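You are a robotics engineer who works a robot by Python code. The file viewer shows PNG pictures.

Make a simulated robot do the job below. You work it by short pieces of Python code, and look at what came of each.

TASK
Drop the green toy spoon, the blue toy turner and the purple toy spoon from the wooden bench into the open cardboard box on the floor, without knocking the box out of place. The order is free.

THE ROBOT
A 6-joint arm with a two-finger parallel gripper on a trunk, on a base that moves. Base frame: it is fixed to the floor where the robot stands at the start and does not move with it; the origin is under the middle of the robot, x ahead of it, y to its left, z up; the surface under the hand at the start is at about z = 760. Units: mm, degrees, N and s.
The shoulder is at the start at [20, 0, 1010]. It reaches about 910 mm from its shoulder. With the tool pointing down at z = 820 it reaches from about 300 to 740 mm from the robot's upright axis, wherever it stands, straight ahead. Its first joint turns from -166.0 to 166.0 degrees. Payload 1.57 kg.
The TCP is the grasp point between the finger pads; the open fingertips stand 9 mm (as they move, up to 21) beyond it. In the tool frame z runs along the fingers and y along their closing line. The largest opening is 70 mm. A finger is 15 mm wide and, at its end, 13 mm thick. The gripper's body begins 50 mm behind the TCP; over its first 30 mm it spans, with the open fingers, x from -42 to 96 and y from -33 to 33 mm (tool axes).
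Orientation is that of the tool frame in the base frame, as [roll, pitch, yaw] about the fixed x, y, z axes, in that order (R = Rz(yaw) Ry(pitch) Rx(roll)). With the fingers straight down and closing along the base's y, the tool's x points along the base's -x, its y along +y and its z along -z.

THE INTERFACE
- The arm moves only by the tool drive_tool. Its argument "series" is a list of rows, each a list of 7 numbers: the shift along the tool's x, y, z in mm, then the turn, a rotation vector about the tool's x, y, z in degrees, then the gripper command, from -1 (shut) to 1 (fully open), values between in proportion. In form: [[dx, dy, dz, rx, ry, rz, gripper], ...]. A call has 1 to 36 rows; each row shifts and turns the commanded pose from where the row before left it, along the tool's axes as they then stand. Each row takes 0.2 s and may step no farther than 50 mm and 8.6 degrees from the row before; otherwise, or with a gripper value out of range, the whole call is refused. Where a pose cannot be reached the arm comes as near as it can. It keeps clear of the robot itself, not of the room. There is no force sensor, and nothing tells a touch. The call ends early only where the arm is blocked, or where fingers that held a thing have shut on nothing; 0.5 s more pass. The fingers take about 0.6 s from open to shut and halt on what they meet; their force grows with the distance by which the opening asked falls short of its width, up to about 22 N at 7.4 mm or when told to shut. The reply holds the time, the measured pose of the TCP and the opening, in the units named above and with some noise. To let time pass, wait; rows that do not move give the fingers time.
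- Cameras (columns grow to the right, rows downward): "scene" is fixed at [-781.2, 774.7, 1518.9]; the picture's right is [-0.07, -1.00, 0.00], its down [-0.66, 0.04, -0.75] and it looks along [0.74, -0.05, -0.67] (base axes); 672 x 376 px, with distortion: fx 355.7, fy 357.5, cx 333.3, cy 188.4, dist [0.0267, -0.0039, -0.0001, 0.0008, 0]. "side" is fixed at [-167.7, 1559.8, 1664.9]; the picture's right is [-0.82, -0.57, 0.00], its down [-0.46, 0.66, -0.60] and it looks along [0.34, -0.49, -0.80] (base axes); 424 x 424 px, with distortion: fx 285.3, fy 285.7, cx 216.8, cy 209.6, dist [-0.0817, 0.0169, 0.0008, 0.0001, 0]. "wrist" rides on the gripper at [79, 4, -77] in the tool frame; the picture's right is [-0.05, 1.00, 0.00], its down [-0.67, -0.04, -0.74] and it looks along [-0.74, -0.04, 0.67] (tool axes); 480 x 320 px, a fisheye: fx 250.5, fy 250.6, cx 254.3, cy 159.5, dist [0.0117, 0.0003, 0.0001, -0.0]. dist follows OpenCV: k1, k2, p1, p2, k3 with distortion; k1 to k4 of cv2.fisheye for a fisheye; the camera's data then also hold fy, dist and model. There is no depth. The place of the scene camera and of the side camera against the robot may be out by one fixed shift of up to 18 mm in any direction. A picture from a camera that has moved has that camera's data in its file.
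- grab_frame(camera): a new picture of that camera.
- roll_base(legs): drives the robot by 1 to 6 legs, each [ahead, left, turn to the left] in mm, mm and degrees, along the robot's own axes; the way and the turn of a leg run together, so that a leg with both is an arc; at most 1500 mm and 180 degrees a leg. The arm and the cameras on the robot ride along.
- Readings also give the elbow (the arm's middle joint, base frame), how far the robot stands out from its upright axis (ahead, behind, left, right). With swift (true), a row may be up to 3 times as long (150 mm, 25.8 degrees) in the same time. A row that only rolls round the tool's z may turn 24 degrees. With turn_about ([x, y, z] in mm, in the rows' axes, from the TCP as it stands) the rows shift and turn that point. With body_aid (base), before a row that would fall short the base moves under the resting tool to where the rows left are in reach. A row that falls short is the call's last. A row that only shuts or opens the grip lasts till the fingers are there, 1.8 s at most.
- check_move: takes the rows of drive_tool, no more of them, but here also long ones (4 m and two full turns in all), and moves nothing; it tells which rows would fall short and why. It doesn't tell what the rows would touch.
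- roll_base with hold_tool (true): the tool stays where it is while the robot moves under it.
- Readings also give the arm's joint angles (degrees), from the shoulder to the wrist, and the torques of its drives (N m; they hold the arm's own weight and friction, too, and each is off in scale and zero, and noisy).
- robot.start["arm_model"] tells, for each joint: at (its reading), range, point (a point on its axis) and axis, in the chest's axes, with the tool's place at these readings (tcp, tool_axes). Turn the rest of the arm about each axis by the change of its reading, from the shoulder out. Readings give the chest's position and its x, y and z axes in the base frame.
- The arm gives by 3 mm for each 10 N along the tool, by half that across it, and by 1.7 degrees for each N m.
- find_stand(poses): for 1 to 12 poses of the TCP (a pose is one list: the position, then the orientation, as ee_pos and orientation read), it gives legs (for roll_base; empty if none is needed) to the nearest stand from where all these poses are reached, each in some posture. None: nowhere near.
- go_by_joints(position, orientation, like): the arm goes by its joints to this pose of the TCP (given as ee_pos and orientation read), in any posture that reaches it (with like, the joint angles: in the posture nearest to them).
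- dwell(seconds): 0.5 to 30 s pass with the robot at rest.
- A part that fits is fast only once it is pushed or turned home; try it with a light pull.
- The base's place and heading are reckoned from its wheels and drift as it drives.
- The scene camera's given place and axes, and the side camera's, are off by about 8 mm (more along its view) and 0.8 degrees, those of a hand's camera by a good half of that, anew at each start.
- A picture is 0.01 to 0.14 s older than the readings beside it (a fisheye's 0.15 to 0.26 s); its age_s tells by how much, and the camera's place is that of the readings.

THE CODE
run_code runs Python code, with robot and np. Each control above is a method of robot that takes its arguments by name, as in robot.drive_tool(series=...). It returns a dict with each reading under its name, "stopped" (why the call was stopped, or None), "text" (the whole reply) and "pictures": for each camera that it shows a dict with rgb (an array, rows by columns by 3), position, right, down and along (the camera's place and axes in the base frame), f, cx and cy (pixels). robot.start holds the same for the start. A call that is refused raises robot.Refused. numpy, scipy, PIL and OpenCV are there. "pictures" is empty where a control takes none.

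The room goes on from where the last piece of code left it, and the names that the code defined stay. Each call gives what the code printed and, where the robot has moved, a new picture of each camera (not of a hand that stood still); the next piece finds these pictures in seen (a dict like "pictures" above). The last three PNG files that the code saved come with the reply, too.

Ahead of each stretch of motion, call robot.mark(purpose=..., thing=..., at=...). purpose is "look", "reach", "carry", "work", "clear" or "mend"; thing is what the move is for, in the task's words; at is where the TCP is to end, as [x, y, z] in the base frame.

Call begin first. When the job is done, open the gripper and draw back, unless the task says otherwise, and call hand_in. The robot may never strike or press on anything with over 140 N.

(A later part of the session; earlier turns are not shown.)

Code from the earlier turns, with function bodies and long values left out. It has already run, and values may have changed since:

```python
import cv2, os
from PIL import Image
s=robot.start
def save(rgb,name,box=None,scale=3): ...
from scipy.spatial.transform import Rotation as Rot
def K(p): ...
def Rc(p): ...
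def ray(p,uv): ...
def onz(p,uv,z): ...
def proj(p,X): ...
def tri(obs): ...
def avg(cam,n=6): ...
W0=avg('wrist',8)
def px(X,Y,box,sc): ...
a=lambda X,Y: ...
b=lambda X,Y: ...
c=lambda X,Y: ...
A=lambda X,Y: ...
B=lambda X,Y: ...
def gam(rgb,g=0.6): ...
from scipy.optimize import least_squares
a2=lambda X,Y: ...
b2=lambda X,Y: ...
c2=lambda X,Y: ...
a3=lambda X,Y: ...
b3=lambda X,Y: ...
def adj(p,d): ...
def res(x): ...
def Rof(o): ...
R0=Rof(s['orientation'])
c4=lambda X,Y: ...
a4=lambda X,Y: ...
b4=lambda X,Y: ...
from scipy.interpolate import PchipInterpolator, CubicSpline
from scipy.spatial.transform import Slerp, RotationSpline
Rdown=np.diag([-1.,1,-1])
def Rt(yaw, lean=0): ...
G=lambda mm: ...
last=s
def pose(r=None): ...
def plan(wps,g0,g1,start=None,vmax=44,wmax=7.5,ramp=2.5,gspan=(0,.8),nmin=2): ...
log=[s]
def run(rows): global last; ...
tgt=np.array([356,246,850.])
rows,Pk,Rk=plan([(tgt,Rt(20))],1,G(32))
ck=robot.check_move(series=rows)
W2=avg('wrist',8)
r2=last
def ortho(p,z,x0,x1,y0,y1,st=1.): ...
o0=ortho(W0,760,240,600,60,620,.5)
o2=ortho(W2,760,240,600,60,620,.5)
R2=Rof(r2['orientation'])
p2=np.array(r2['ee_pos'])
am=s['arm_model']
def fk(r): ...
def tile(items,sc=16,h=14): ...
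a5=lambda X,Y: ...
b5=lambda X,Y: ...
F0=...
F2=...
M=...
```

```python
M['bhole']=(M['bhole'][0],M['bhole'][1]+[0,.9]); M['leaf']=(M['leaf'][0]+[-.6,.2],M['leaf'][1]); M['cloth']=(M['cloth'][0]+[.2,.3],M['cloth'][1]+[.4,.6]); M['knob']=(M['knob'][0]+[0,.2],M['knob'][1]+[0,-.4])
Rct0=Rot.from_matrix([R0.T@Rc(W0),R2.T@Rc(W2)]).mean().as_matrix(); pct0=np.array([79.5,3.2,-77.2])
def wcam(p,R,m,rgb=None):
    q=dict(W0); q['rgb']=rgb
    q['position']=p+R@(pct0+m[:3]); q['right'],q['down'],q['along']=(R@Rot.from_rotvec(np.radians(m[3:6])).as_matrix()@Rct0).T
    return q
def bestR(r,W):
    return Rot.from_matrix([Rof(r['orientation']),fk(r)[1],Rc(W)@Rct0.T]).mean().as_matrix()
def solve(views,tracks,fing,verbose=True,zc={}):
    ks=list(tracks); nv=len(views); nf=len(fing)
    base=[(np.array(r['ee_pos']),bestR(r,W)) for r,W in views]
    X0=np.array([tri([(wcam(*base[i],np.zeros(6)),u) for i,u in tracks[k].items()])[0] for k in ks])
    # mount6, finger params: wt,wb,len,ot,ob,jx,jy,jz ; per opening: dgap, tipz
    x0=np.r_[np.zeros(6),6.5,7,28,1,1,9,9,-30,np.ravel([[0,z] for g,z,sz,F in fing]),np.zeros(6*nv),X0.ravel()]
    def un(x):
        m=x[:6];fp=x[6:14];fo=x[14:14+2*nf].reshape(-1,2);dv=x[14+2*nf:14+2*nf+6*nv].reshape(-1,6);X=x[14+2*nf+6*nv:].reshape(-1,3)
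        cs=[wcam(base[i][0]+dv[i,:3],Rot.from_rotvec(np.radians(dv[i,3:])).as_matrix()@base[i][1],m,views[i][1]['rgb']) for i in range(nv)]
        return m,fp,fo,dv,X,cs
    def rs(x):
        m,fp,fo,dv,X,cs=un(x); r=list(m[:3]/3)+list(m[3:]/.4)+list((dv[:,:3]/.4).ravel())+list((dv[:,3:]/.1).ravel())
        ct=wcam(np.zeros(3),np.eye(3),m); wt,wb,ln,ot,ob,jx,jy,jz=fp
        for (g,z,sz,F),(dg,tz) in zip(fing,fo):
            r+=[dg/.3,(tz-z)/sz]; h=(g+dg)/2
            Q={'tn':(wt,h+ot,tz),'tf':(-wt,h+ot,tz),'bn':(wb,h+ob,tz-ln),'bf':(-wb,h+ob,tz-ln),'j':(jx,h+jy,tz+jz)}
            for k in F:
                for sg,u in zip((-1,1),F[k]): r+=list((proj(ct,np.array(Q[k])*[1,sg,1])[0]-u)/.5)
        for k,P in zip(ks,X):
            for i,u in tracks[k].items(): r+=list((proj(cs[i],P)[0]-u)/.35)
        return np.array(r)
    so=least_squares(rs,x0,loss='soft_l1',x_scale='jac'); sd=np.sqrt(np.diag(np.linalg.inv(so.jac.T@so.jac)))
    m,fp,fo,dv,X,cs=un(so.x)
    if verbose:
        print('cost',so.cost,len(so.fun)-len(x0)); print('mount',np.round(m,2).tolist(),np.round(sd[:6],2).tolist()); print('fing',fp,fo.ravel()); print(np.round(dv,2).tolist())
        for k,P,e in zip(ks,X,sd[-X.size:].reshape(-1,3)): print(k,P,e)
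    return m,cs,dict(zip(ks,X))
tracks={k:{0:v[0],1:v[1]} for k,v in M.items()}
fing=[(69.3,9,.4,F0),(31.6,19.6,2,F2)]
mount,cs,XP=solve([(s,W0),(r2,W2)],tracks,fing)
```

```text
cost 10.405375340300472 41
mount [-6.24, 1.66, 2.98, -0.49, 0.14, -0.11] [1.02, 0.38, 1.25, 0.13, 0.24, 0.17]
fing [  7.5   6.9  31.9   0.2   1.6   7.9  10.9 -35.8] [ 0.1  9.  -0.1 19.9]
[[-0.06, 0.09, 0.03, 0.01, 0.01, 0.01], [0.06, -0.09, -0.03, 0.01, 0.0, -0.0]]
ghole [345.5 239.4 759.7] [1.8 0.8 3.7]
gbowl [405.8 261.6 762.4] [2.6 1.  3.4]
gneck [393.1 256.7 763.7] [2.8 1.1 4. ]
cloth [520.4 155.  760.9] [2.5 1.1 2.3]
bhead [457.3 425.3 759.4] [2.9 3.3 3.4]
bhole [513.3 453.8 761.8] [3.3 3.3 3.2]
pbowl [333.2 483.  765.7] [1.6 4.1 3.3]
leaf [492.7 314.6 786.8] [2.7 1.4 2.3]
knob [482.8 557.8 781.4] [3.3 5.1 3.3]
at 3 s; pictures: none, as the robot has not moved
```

```python
robot.mark(purpose='reach',thing='green toy spoon',at=[380,252,780])
rows,_,_=plan([(np.array([380,252,795.]),Rt(20.2))],G(32),G(24))
r3=run(rows); W3=avg('wrist',8)
save(W3['rgb'],'a.png',None,3)
save(gam(W3['rgb']),'b.png',(170,30,340,210),7)
c3=wcam(np.array(r3['ee_pos']),bestR(r3,W3),mount)
ks=[k for k in XP if 0<proj(c3,XP[k])[0,0]<478]
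print([(k,proj(c3,XP[k])[0]) for k in ks])
save(tile([(W3,proj(c3,XP[k])[0]) for k in ks],sc=10,h=18),'c.png',None,1)
```

```text
t: 3.9
ee_pos: [381.6, 251.9, 795.1]
orientation: [-179.8, 0.1, -159.5]
finger_gap: 23.7
joint angles: [-34.9, 34.6, 0.0, 117.5, -0.3, 27.7, 14.7]
joint torques: [0.05, -18.87, -0.07, -4.49, -0.14, -0.05, -0.01]
elbow: [211.9, 136.1, 1285.3]
joints allow a turn about the tool's z of: [150.0, -180.0]
robot x, y, heading: [-3.4, -3.5, 0.3]
stands out: [440.0, 326.0, 310.0, 285.0]
chest position: [1.2, 1.2, 1008.9]
chest axes: [[1.0, 0.0, -0.0012], [0.0, 1.0, -0.0019], [0.0012, 0.0019, 1.0]]
[('ghole', array([247.6,  27.3])), ('gbowl', array([254.5, 137.4])), ('gneck', array([253. , 120.6])), ('cloth', array([107.2, 200.7])), ('bhead', array([394.9, 209.6])), ('bhole', array([380.2, 237.4])), ('leaf', array([283.4, 243.9])), ('knob', array([448.8, 241.1]))]
at 4 s; pictures: scene, wrist, side, a.png, b.png, c.png
```

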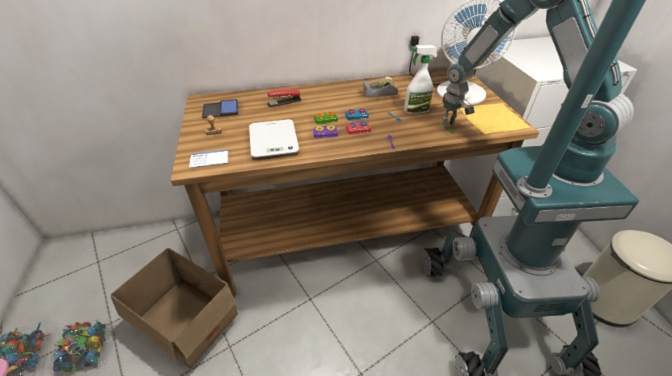

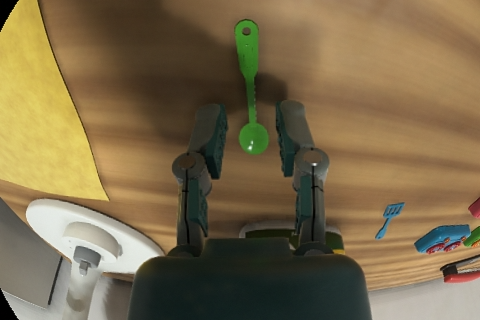

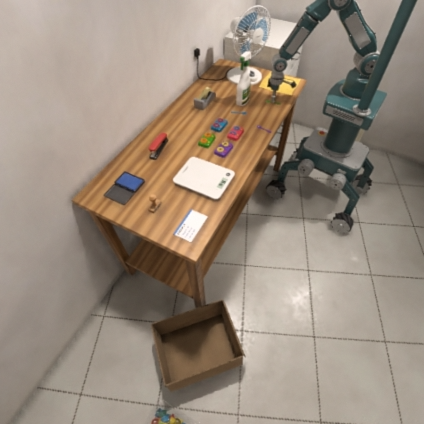

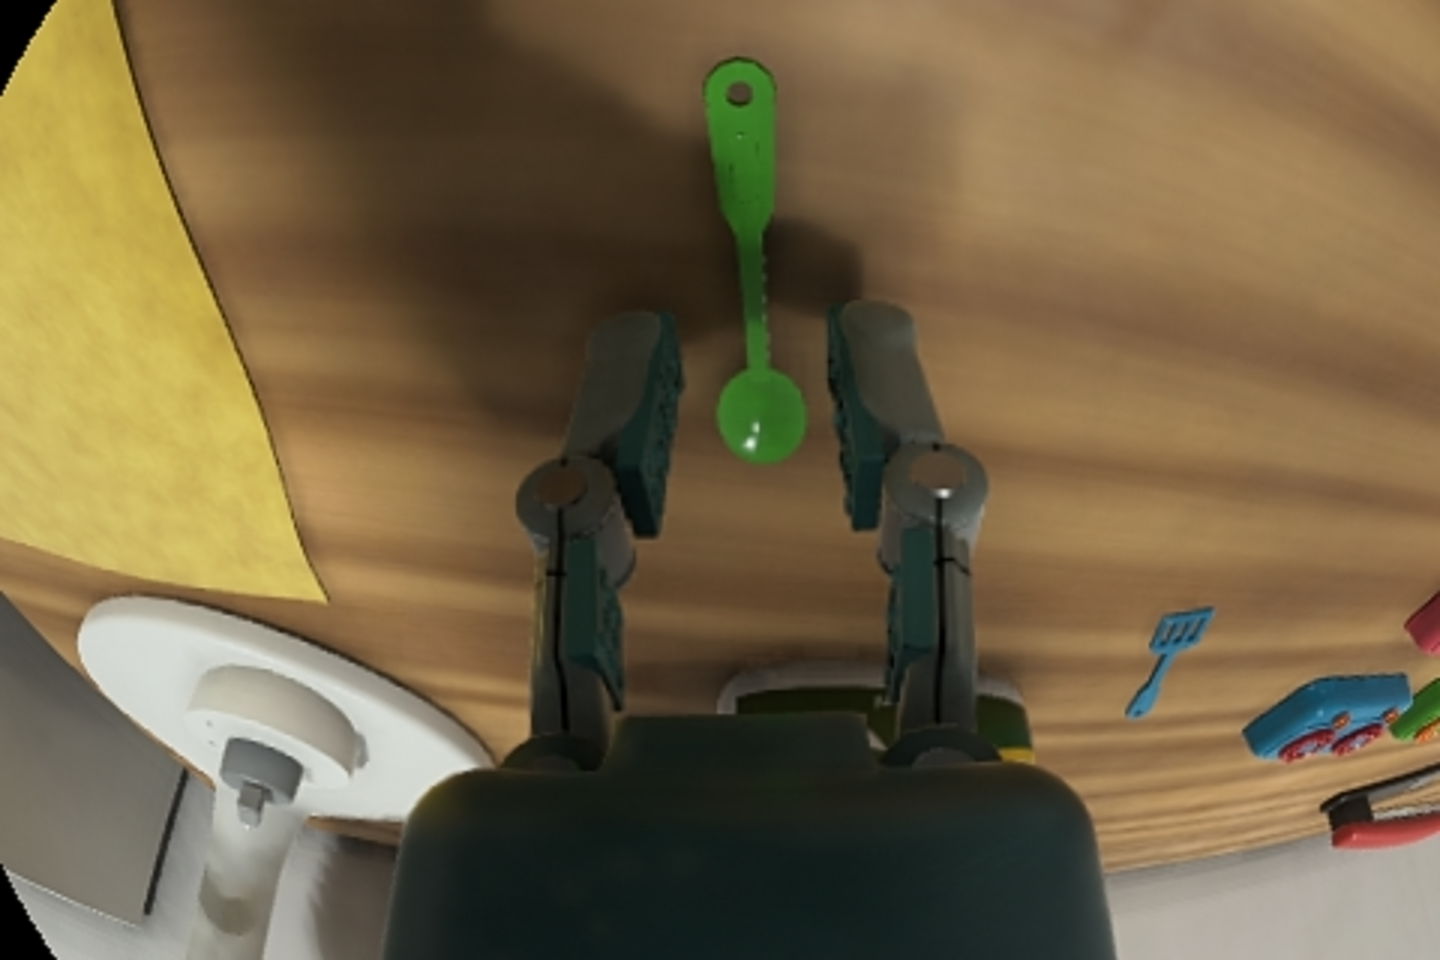

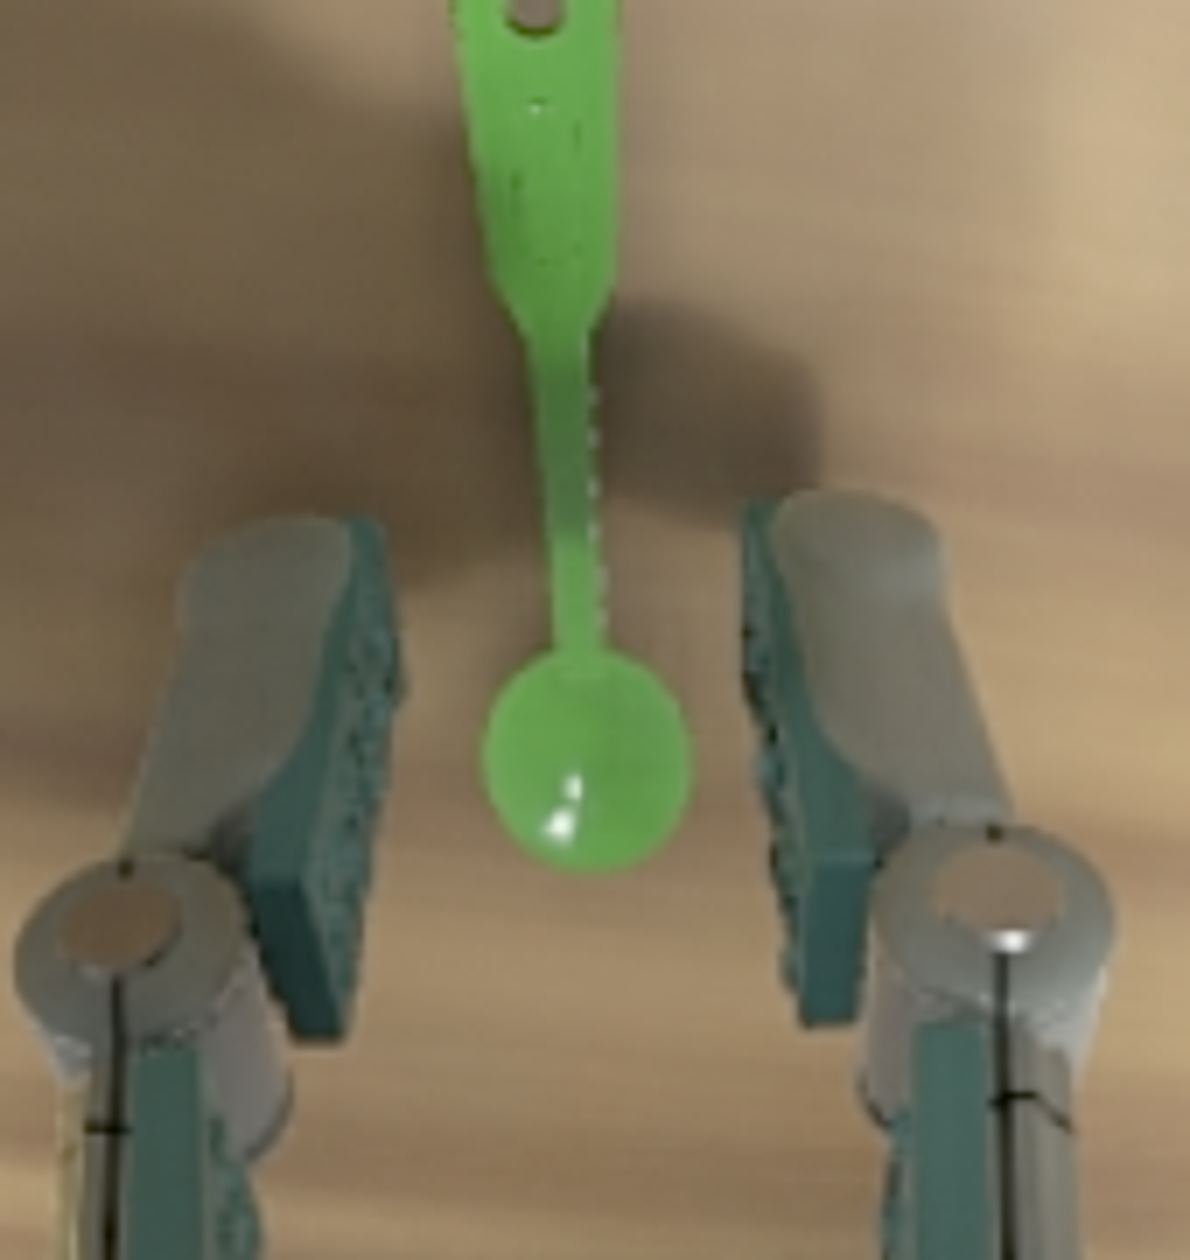

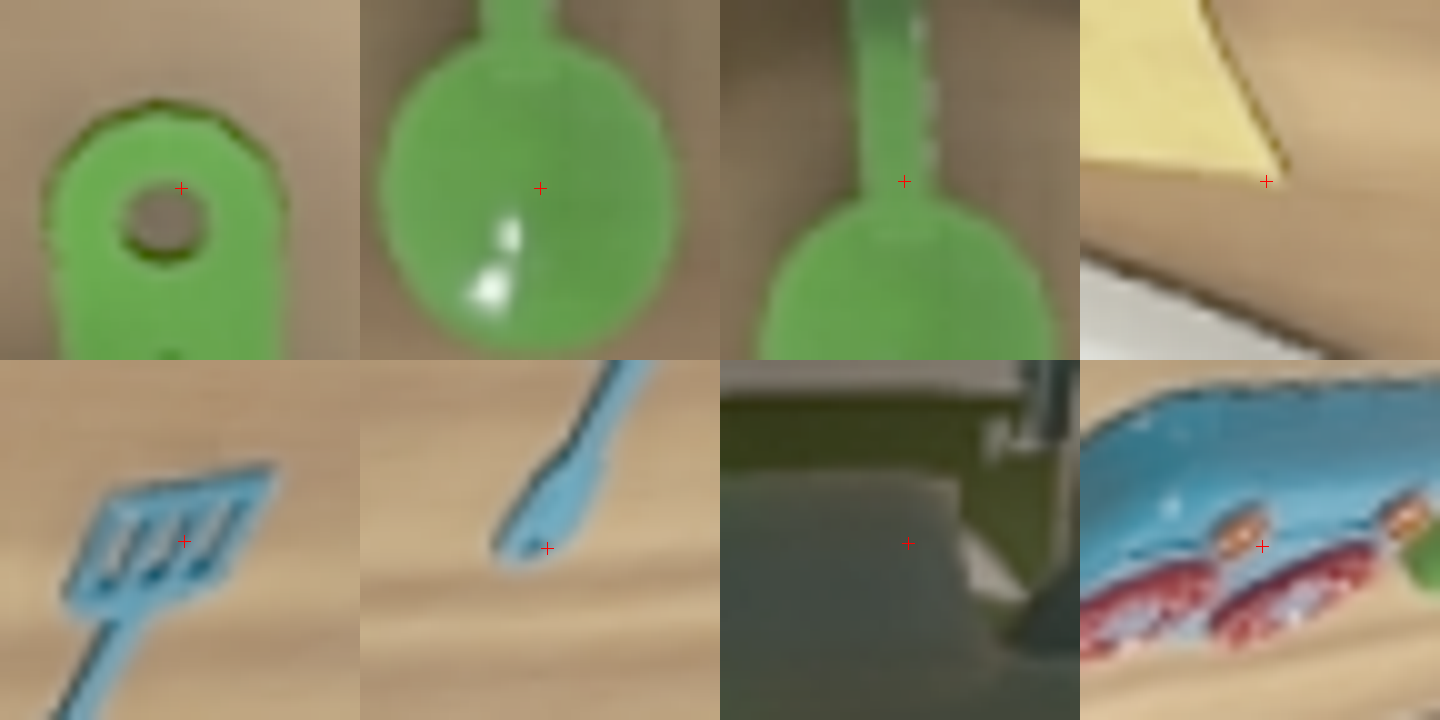

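```python
def tp(k,X,Y,sc=10,h=18):
    u,v=proj(c3,XP[k])[0]; return px(X%(2*h*sc),Y%(2*h*sc),(int(round(u))-h,int(round(v))-h),sc)
for k,(X,Y) in {'ghole':(165,223),'gbowl':(530,193),'gneck':(897,195),'cloth':(1293,184),'bhead':(174,545),'bhole':(534,546),'knob':(1239,533)}.items(): tracks[k][2]=tp(k,X,Y)
b6=lambda X,Y:px(X,Y,(170,30),7)
F3={'tn':(b6(383,515),b6(741,499)),'tf':(b6(409,688),b6(741,668)),'bn':(b6(303,875),b6(816,852)),'bf':(b6(345,1042),b6(801,1027)),'j':(b6(120,923),b6(997,892))}
fing=[(69.3,9,.4,F0),(31.6,19.6,2,F2),(23.7,20.5,.6,F3)]
mount,cs,XP=solve([(s,W0),(r2,W2),(r3,W3)],tracks,fing)
print(fk(r3)[0])
# bench plane from the wood grain, between the views
def hp(o):
    g=np.log(o.mean(2)+5); return cv2.GaussianBlur(g,(0,0),1.5)-cv2.GaussianBlur(g,(0,0),8)
for reg in [(340,480,290,400),(300,420,330,450),(425,490,190,300)]:
  for i,j in [(0,1),(1,2),(0,2)]:
    zs=np.arange(750,769,.5); sc=[]
    for z in zs:
        A_,B_=ortho(cs[i],z,*reg),ortho(cs[j],z,*reg)
        ok=np.ones(A_.shape[:2],bool)
        for o in (A_,B_): ok&=(o[...,0]>o[...,1]*1.12)&(o[...,1]>o[...,2]*1.15)&(o[...,0]>70)
        ok=cv2.erode(ok.astype(np.uint8),np.ones((25,25)))>0
        sc.append(np.corrcoef(hp(A_)[ok],hp(B_)[ok])[0,1] if ok.sum()>100 else 0)
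    print(reg,i,j,zs[np.argmax(sc)],round(max(sc),2),ok.sum())
```

```text
cost 24.664936522941332 75
mount [-6.25, 1.77, 3.74, -0.42, -0.15, -0.07] [0.77, 0.3, 1.01, 0.11, 0.23, 0.15]
fing [  7.5   7.   31.7  -0.    1.5   8.1  10.6 -35.7] [ 0.1  8.9 -0.1 19.7 -0.  20.6]
[[-0.06, 0.02, 0.11, 0.03, -0.02, 0.04], [1.04, -0.01, -0.49, -0.05, 0.02, 0.0], [-0.52, -0.02, 0.24, 0.04, -0.01, -0.03]]
ghole [347.9 239.5 757.7] [1.5 0.5 3.1]
gbowl [409.5 262.3 759. ] [2.1 0.8 2.4]
gneck [396.1 257.3 761.2] [2.2 0.8 2.8]
cloth [525.8 155.  758.2] [2.6 0.9 1.9]
bhead [458.9 425.  759.5] [2.2 2.3 2.1]
bhole [516.6 455.  760.7] [2.4 2.3 2.1]
pbowl [335.1 483.  764.7] [1.6 4.  3.1]
leaf [495.9 315.3 785.6] [2.6 1.3 2.1]
knob [489.2 564.9 777. ] [2.9 4.  2.3]
[380.6 250.6 796.5]
(340, 480, 290, 400) 0 1 757.5 0.98 7766
(340, 480, 290, 400) 1 2 756.0 0.98 6801
(340, 480, 290, 400) 0 2 756.5 0.98 9829
(300, 420, 330, 450) 0 1 757.5 0.99 14121
(300, 420, 330, 450) 1 2 755.5 0.98 8609
(300, 420, 330, 450) 0 2 757.0 0.98 8888
(425, 490, 190, 300) 0 1 758.5 0.89 2896
(425, 490, 190, 300) 1 2 757.5 0.95 1607
(425, 490, 190, 300) 0 2 757.0 0.8 2594
at 4 s; pictures: none, as the robot has not moved
```

```python
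rows,_,_=plan([(np.array([383,252.5,778.3]),pose()[1])],G(24),G(24),vmax=12)
r4=run(rows); W4=avg('wrist',8)
save(gam(W4['rgb']),'b.png',(170,30,340,210),7)
c3=wcam(np.array(r4['ee_pos']),bestR(r4,W4),mount)
ks=[k for k in XP if 0<proj(c3,XP[k])[0,0]<478]
save(tile([(W4,proj(c3,XP[k])[0]) for k in ks],sc=10,h=18),'c.png',None,1)
print(ks,fk(r4)[0])
```

```text
t: 4.9
ee_pos: [382.0, 252.5, 780.5]
orientation: [-179.9, 0.1, -159.5]
finger_gap: 23.7
joint angles: [-34.8, 36.7, 0.0, 117.1, -0.1, 26.0, 14.5]
joint torques: [0.57, -16.4, -0.15, -4.42, -0.08, -0.45, -0.01]
elbow: [222.0, 139.3, 1277.6]
joints allow a turn about the tool's z of: [160.0, -180.0]
robot x, y, heading: [-3.4, -3.5, 0.3]
stands out: [441.0, 326.0, 310.0, 285.0]
chest position: [1.0, 1.0, 1008.9]
chest axes: [[1.0, 0.0, -0.001], [0.0, 1.0, -0.0017], [0.001, 0.0017, 1.0]]
['ghole', 'gbowl', 'gneck', 'cloth', 'bhead', 'bhole', 'leaf', 'knob'] [381.5 250.7 782. ]
at 5 s; pictures: scene, wrist, side, b.png, c.png
```

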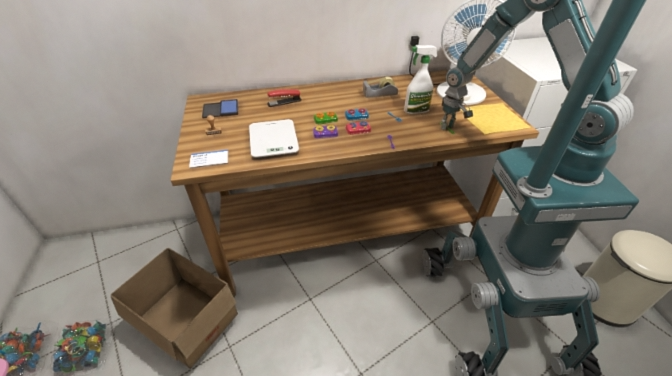

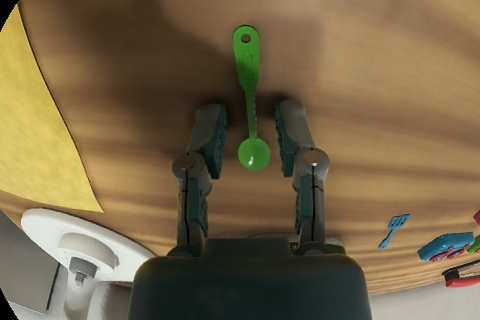

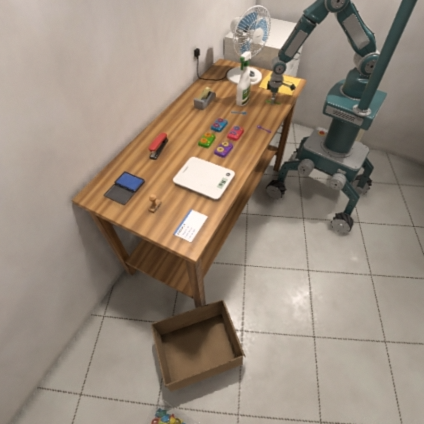

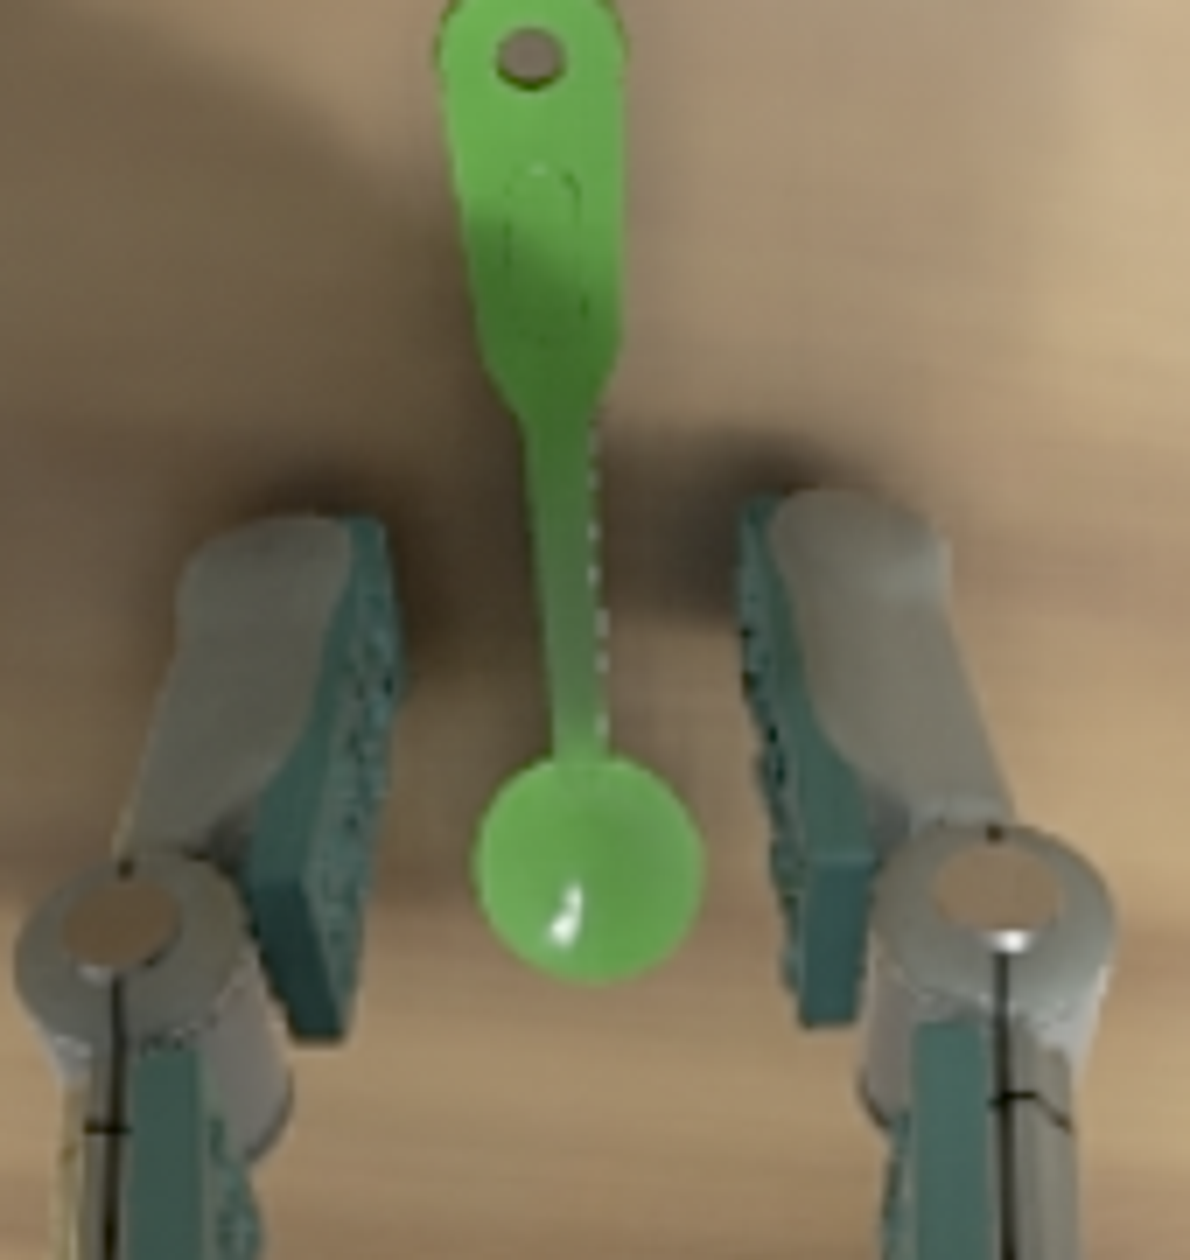

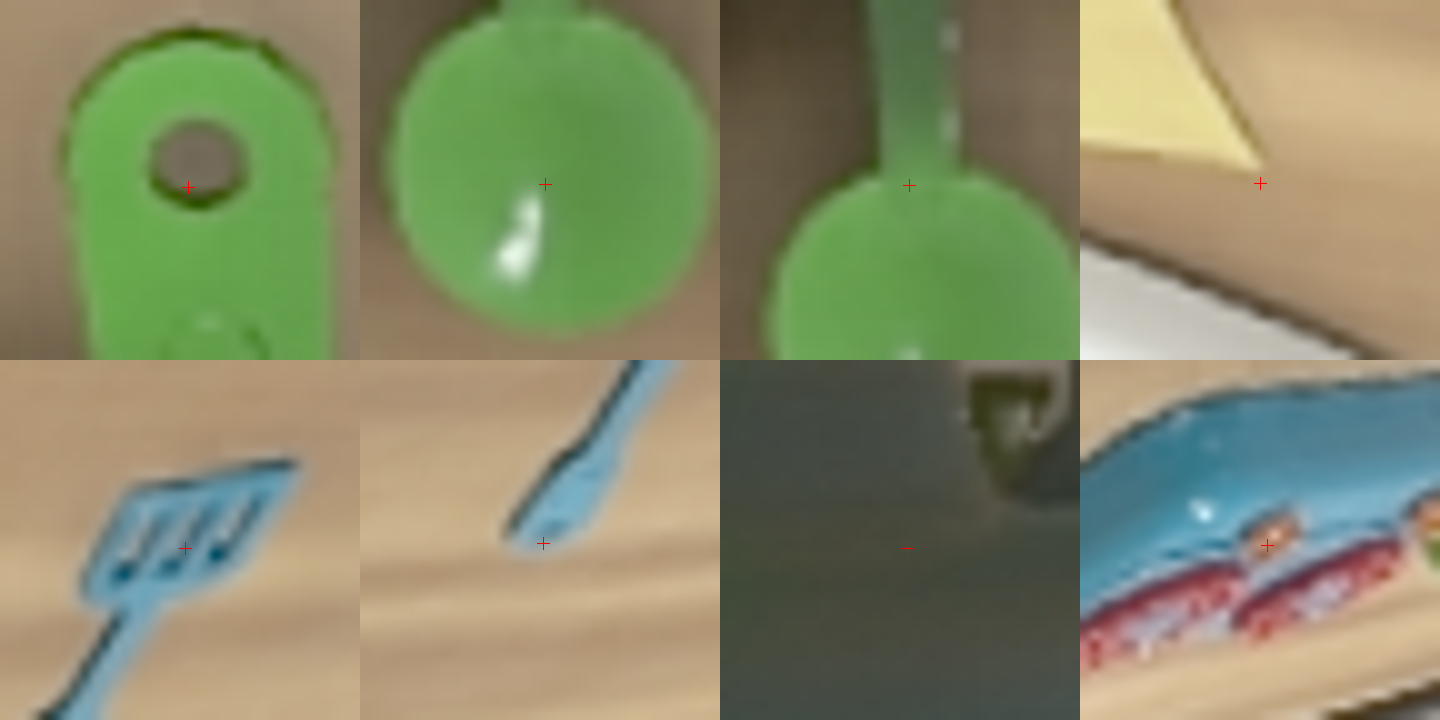

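```python
for k,(X,Y) in {'ghole':(197,164),'gbowl':(550,168),'gneck':(920,170),'cloth':(1266,173),'bhead':(188,540),'bhole':(552,527),'knob':(1270,534)}.items(): tracks[k][3]=tp(k,X,Y)
views=[(s,W0),(r2,W2),(r3,W3),(r4,W4)]
mount,cs,XP=solve(views,tracks,fing)
# dense refinement: view 0 fixed, view 3 free, plane height from the known vertical baseline
def woodmask(o): return (o[...,0]>o[...,1]*1.12)&(o[...,0]<o[...,1]*1.7)&(o[...,1]>o[...,2]*1.15)&(o[...,1]<o[...,2]*1.9)&(o[...,0]>60)
for z in (755,757,759):
    print(z,[ (k,np.round([np.linalg.norm(onz(cs[i],tracks[k][i],z+2)-onz(cs[i],tracks[l][i],z+dz)) for i in range(4)],1).tolist()) for k,l,dz in [('ghole','gbowl',5),('ghole','cloth',2),('cloth','bhead',2)]])
print([c_['position'] for c_ in cs])
print('tip z',cs[3]['position'][2]+(pct0+mount[:3])[2]-20.6)
save(gam(np.hstack([ortho(cs[i],757,330,440,200,310,.2) for i in (1,2,3)])),'a.png',None,1)
```

```text
cost 27.957809801547995 89
mount [-6.43, 1.74, 3.51, -0.43, -0.0, -0.09] [0.75, 0.29, 0.98, 0.1, 0.19, 0.14]
fing [  7.5   7.   31.7   0.    1.5   8.1  10.6 -35.7] [ 0.1  8.9 -0.1 19.7 -0.  20.7]
[[-0.08, -0.0, 0.11, 0.02, -0.02, 0.04], [0.56, 0.06, -0.68, -0.05, 0.03, 0.02], [-1.18, 0.04, 0.04, 0.01, 0.03, -0.02], [0.14, -0.1, 0.24, 0.03, -0.04, -0.03]]
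ghole [347.1 239.5 757.8] [1.4 0.4 3.1]
gbowl [408.7 262.3 758.8] [1.7 0.6 1.9]
gneck [395.  257.3 761.4] [1.7 0.6 2.1]
cloth [525.6 155.1 757.3] [1.9 0.8 1.5]
bhead [458.3 425.1 758.9] [1.8 2.  1.7]
bhole [516.8 456.4 759. ] [2.1 2.1 1.8]
pbowl [334.5 483.9 763.9] [1.4 4.  3.1]
leaf [495.3 315.4 784.9] [2.4 1.2 2. ]
knob [489.4 566.7 775.5] [2.3 3.3 1.8]
755 [('ghole', [63.5, 65.0, 64.2, 64.2]), ('ghole', [195.6, 198.8, 197.8, 197.7]), ('cloth', [279.2, 281.5, 281.1, 281.5])]
757 [('ghole', [63.2, 64.2, 63.0, 62.8]), ('ghole', [194.5, 196.5, 194.2, 193.6]), ('cloth', [277.6, 278.1, 276.0, 275.7])]
759 [('ghole', [62.8, 63.4, 61.8, 61.5]), ('ghole', [193.4, 194.1, 190.7, 189.6]), ('cloth', [276.1, 274.8, 271.0, 269.9])]
[array([ 234. ,  123.8, 1109.4]), array([285.4, 225.1, 926.2]), array([310. , 231.1, 868.7]), array([311.7, 231.4, 854.2])]
tip z 759.917065062204
at 5 s; pictures: a.png
```

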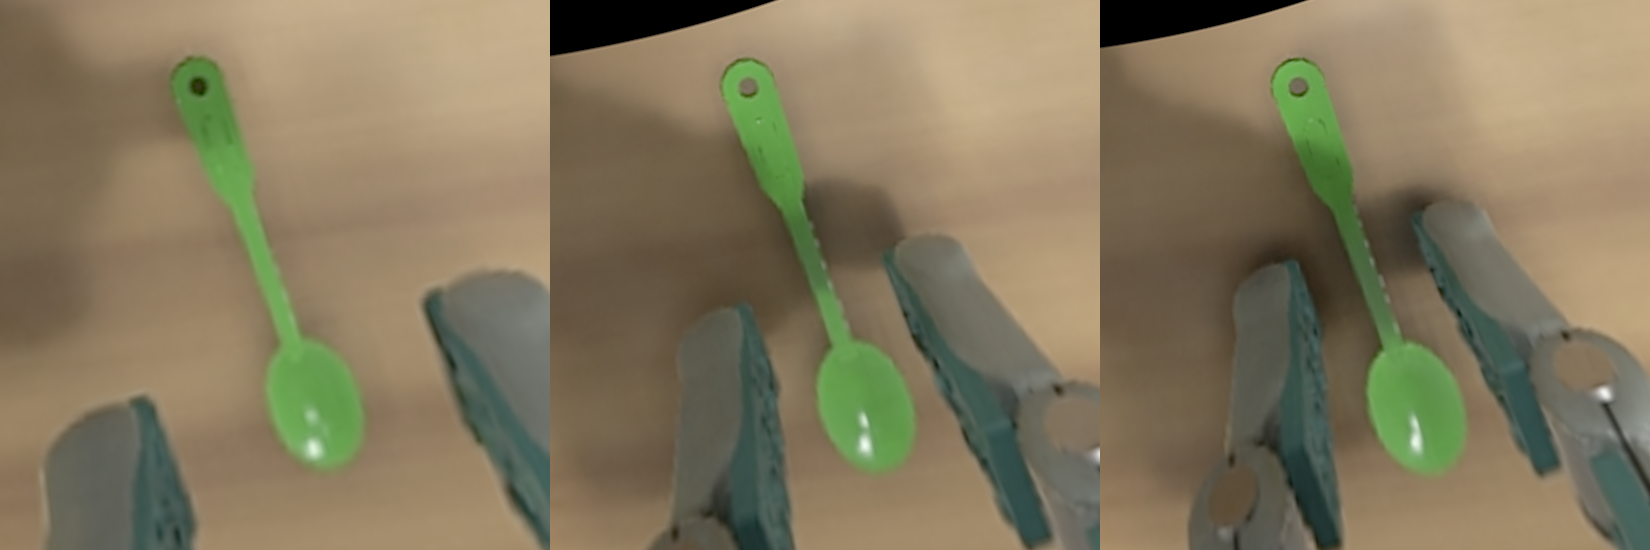

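```python
r5=run([[0,0,3,0,0,0,G(24)]])
if r5['ee_pos'][2]<778.8:
    r6=run([[0,0,0,0,0,0,-1]])
W6=avg('wrist',6)
save(gam(W6['rgb']),'b.png',(170,15,340,210),6)
```

```text
t: 5.3
ee_pos: [382.0, 252.4, 780.5]
orientation: [-180.0, 0.1, -159.5]
finger_gap: 24.0
joint angles: [-34.8, 36.8, 0.0, 117.0, 0.0, 26.1, 14.3]
joint torques: [0.86, -13.29, -0.24, -4.45, -0.17, -0.75, -0.04]
elbow: [223.3, 137.9, 1275.7]
joints allow a turn about the tool's z of: [160.0, -180.0]
robot x, y, heading: [-3.4, -3.5, 0.3]
stands out: [441.0, 326.0, 310.0, 285.0]
chest position: [0.7, 0.8, 1008.9]
chest axes: [[1.0, 0.0001, -0.0007], [-0.0001, 1.0, -0.0014], [0.0007, 0.0014, 1.0]]
at 5 s; pictures: scene, wrist, side, b.png
```

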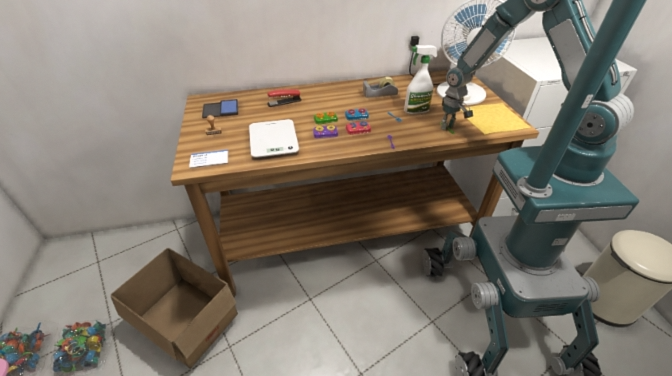

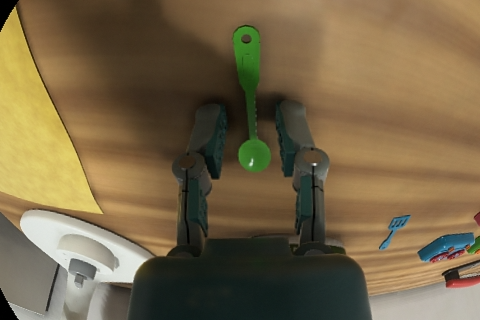

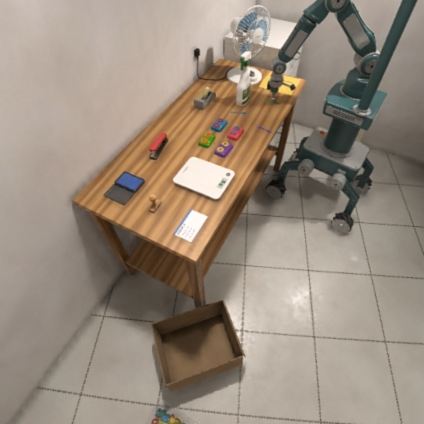

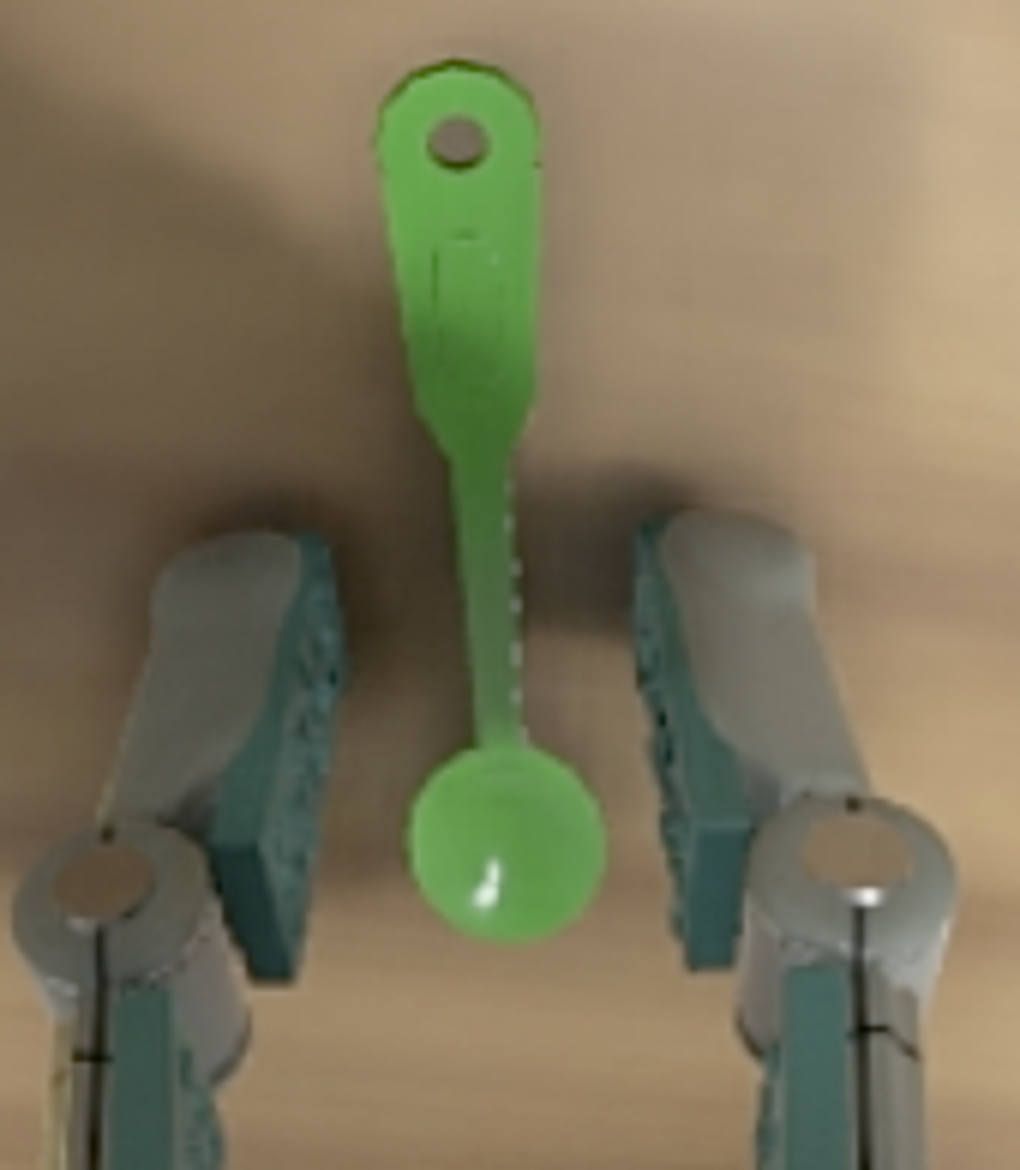

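```python
r6=run([[0,0,-4.2,0,0,0,G(24)],[0,0,0,0,0,0,-1]])
W6=avg('wrist',6)
save(gam(W6['rgb']),'b.png',(170,15,340,210),6)
```

```text
t: 6.2
ee_pos: [381.9, 252.9, 780.7]
orientation: [-179.9, -0.1, -159.6]
finger_gap: 6.7
joint angles: [-34.9, 36.7, 0.0, 117.0, 0.0, 26.3, 14.4]
joint torques: [-0.58, -18.22, -0.13, -3.9, -0.06, -0.05, 0.0]
elbow: [221.6, 141.4, 1276.9]
joints allow a turn about the tool's z of: [150.0, -180.0]
robot x, y, heading: [-3.4, -3.5, 0.3]
stands out: [442.0, 326.0, 311.0, 285.0]
chest position: [1.1, 1.0, 1008.9]
chest axes: [[1.0, 0.0, -0.0011], [0.0, 1.0, -0.0016], [0.0011, 0.0016, 1.0]]
at 6 s; pictures: scene, wrist, side, b.png
```

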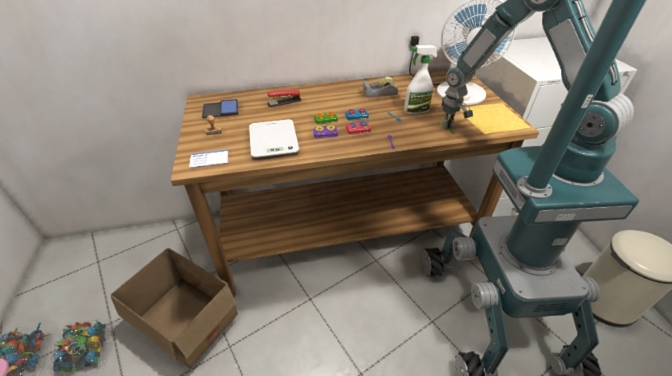

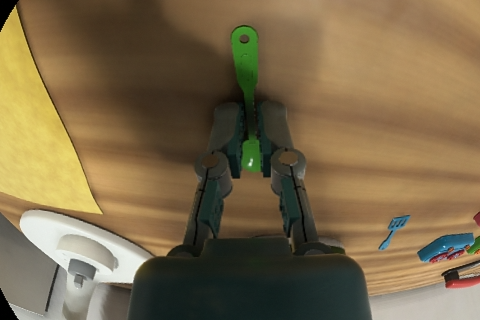

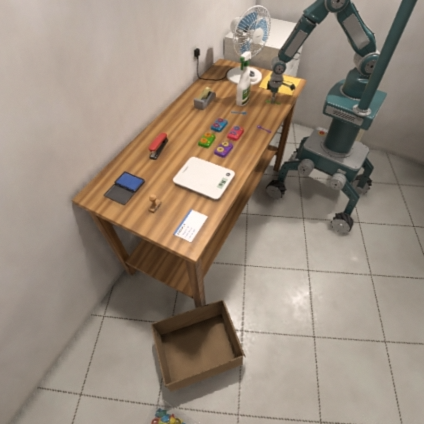

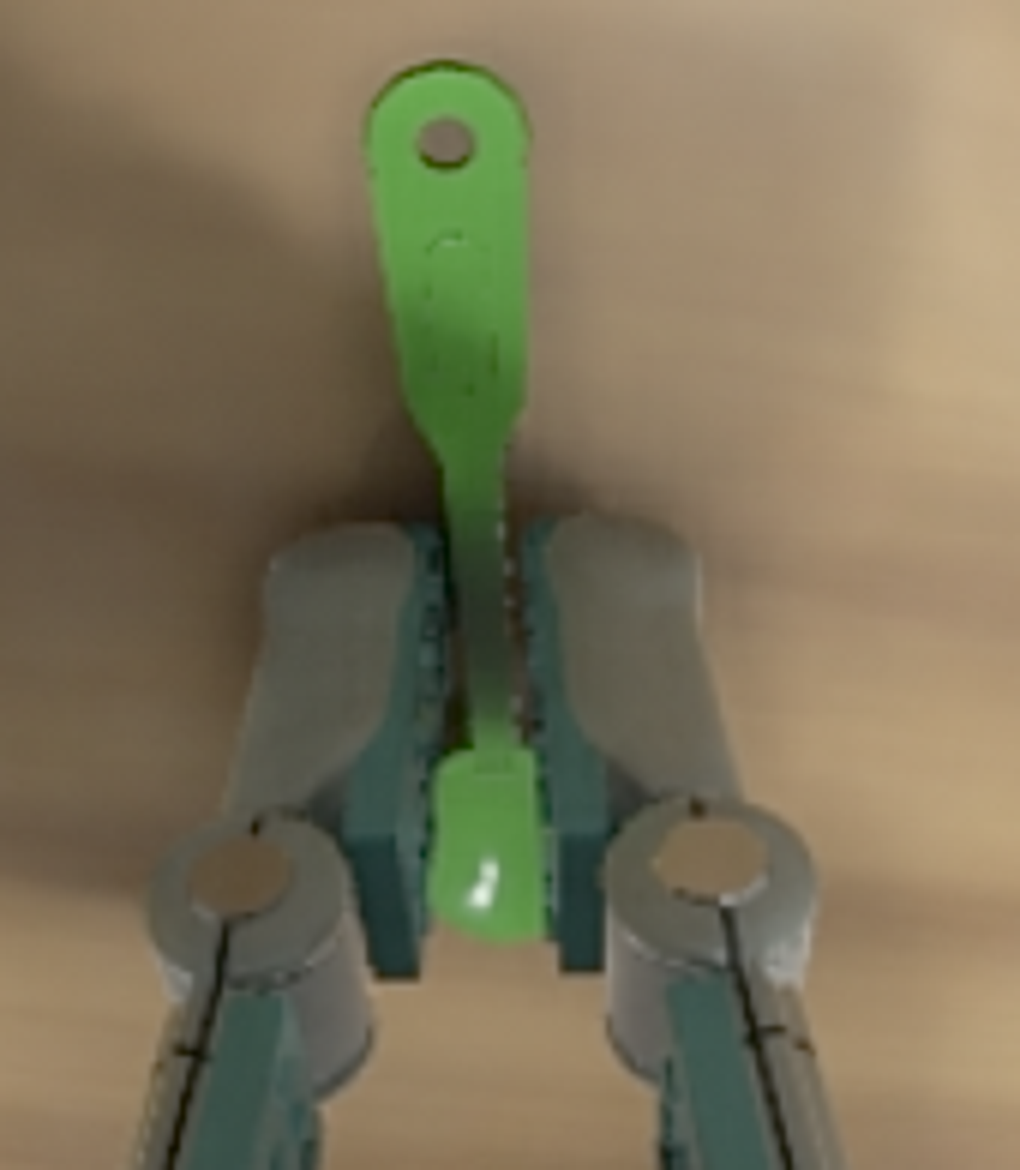

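```python
def Rz(d): return Rot.from_euler('z',d,degrees=True).as_matrix()
def longrows(wps,start=None):
    p,R=start or pose(); rows=[]
    for q,Q in wps:
        rows.append([*map(float,R.T@(np.array(q)-p)),*map(float,np.degrees(Rot.from_matrix(R.T@Q).as_rotvec())),-1]); p,R=np.array(q,float),Q
    return rows
pol=lambda r,a,z:np.array([20+r*np.cos(np.radians(a)),r*np.sin(np.radians(a)),z])
for ang in (70,76,80,85,90):
    wps=[(pol(450,45,860),Rt(35)),(pol(450,ang,850),Rt(ang-10)),(pol(560,ang,700),Rt(ang-10,15)),(pol(600,ang,450),Rt(ang-10,30)),(pol(600,ang,380),Rt(ang-10,30)),(pol(600,ang,340),Rt(ang-10,30)),(pol(600,ang,300),Rt(ang-10,30))]
    print(ang,robot.check_move(series=longrows(wps))['text'])
```

```text
70 would fall short: row 6, 7 (row 6: joint 2 at its end (1 is at the shoulder); short by 5.0 mm and 0.0 degrees; no clear posture reaches the last pose from here; it does with the base 141.0 mm ahead and 141.0 to the left; with body_aid the robot looks for a place from which the rows are in reach)
76 would fall short: row 7 (row 7: joint 2 at its end (1 is at the shoulder); short by 42.0 mm and 0.0 degrees; no clear posture reaches the last pose from here; it does with the base 0.0 mm ahead and 200.0 to the left; with body_aid the robot looks for a place from which the rows are in reach)
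80 would fall short: row 6, 7 (row 6: joint 2 at its end (1 is at the shoulder); short by 3.0 mm and 0.0 degrees; no clear posture reaches the last pose from here; it does with the base 0.0 mm ahead and 200.0 to the left; with body_aid the robot looks for a place from which the rows are in reach)
85 would fall short: row 6, 7 (row 6: joint 2 at its end (1 is at the shoulder); short by 4.0 mm and 0.0 degrees; no clear posture reaches the last pose from here; it does with the base 0.0 mm ahead and 200.0 to the left; with body_aid the robot looks for a place from which the rows are in reach)
90 would fall short: row 6, 7 (row 6: joint 2 at its end (1 is at the shoulder); short by 4.0 mm and 0.0 degrees; no clear posture reaches the last pose from here; it does with the base 0.0 mm ahead and 200.0 to the left; with body_aid the robot looks for a place from which the rows are in reach)
at 6 s; pictures: scene, wrist, side
```

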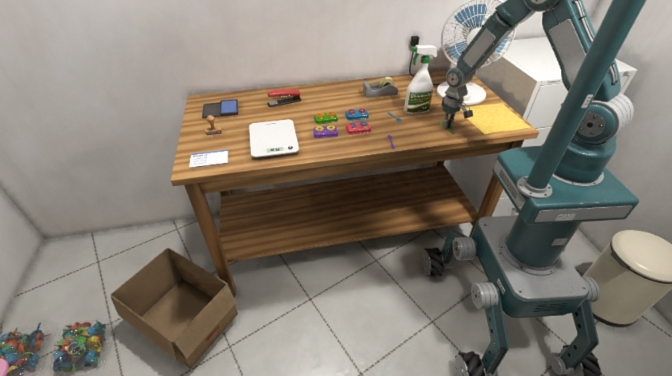

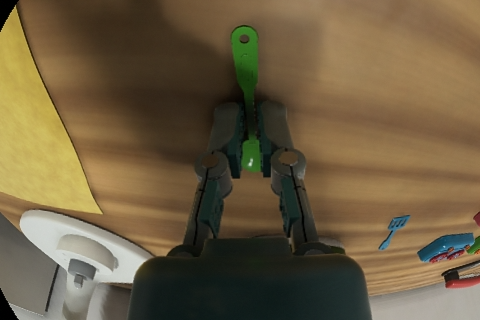

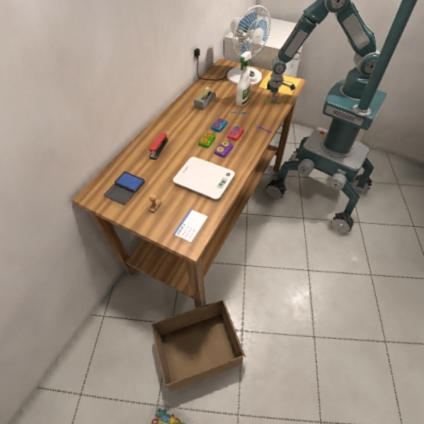

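```python
robot.mark(purpose='carry',thing='green toy spoon',at=[82,1372,365])
p,R=pose()
rows,Pk,_=plan([(p+[-2,2,35],R),(pol(440,52,855),Rt(40)),(pol(450,76,860),Rt(66))],-1,-1)
print(len(rows),robot.check_move(series=rows)['text'])
r7=run(rows); W7=avg('wrist',6)
save(gam(W7['rgb']),'b.png',(170,15,340,210),5)
```

```text
11 every row is in reach
t: 9.4
ee_pos: [130.1, 437.6, 859.2]
orientation: [-179.7, 0.3, -114.0]
finger_gap: 6.7
joint angles: [-76.0, 27.4, 0.0, 115.3, -0.6, 36.9, 10.7]
joint torques: [0.28, -16.87, -0.24, -6.05, -0.09, -0.03, -0.02]
elbow: [65.1, 195.0, 1312.9]
joints allow a turn about the tool's z of: [160.0, -180.0]
robot x, y, heading: [-3.4, -3.5, 0.3]
stands out: [328.0, 327.0, 492.0, 285.0]
chest position: [-0.3, 3.3, 1008.9]
chest axes: [[1.0, 0.0001, -0.0004], [-0.0001, 1.0, -0.0025], [0.0004, 0.0025, 1.0]]
at 9 s; pictures: scene, wrist, side, b.png
```

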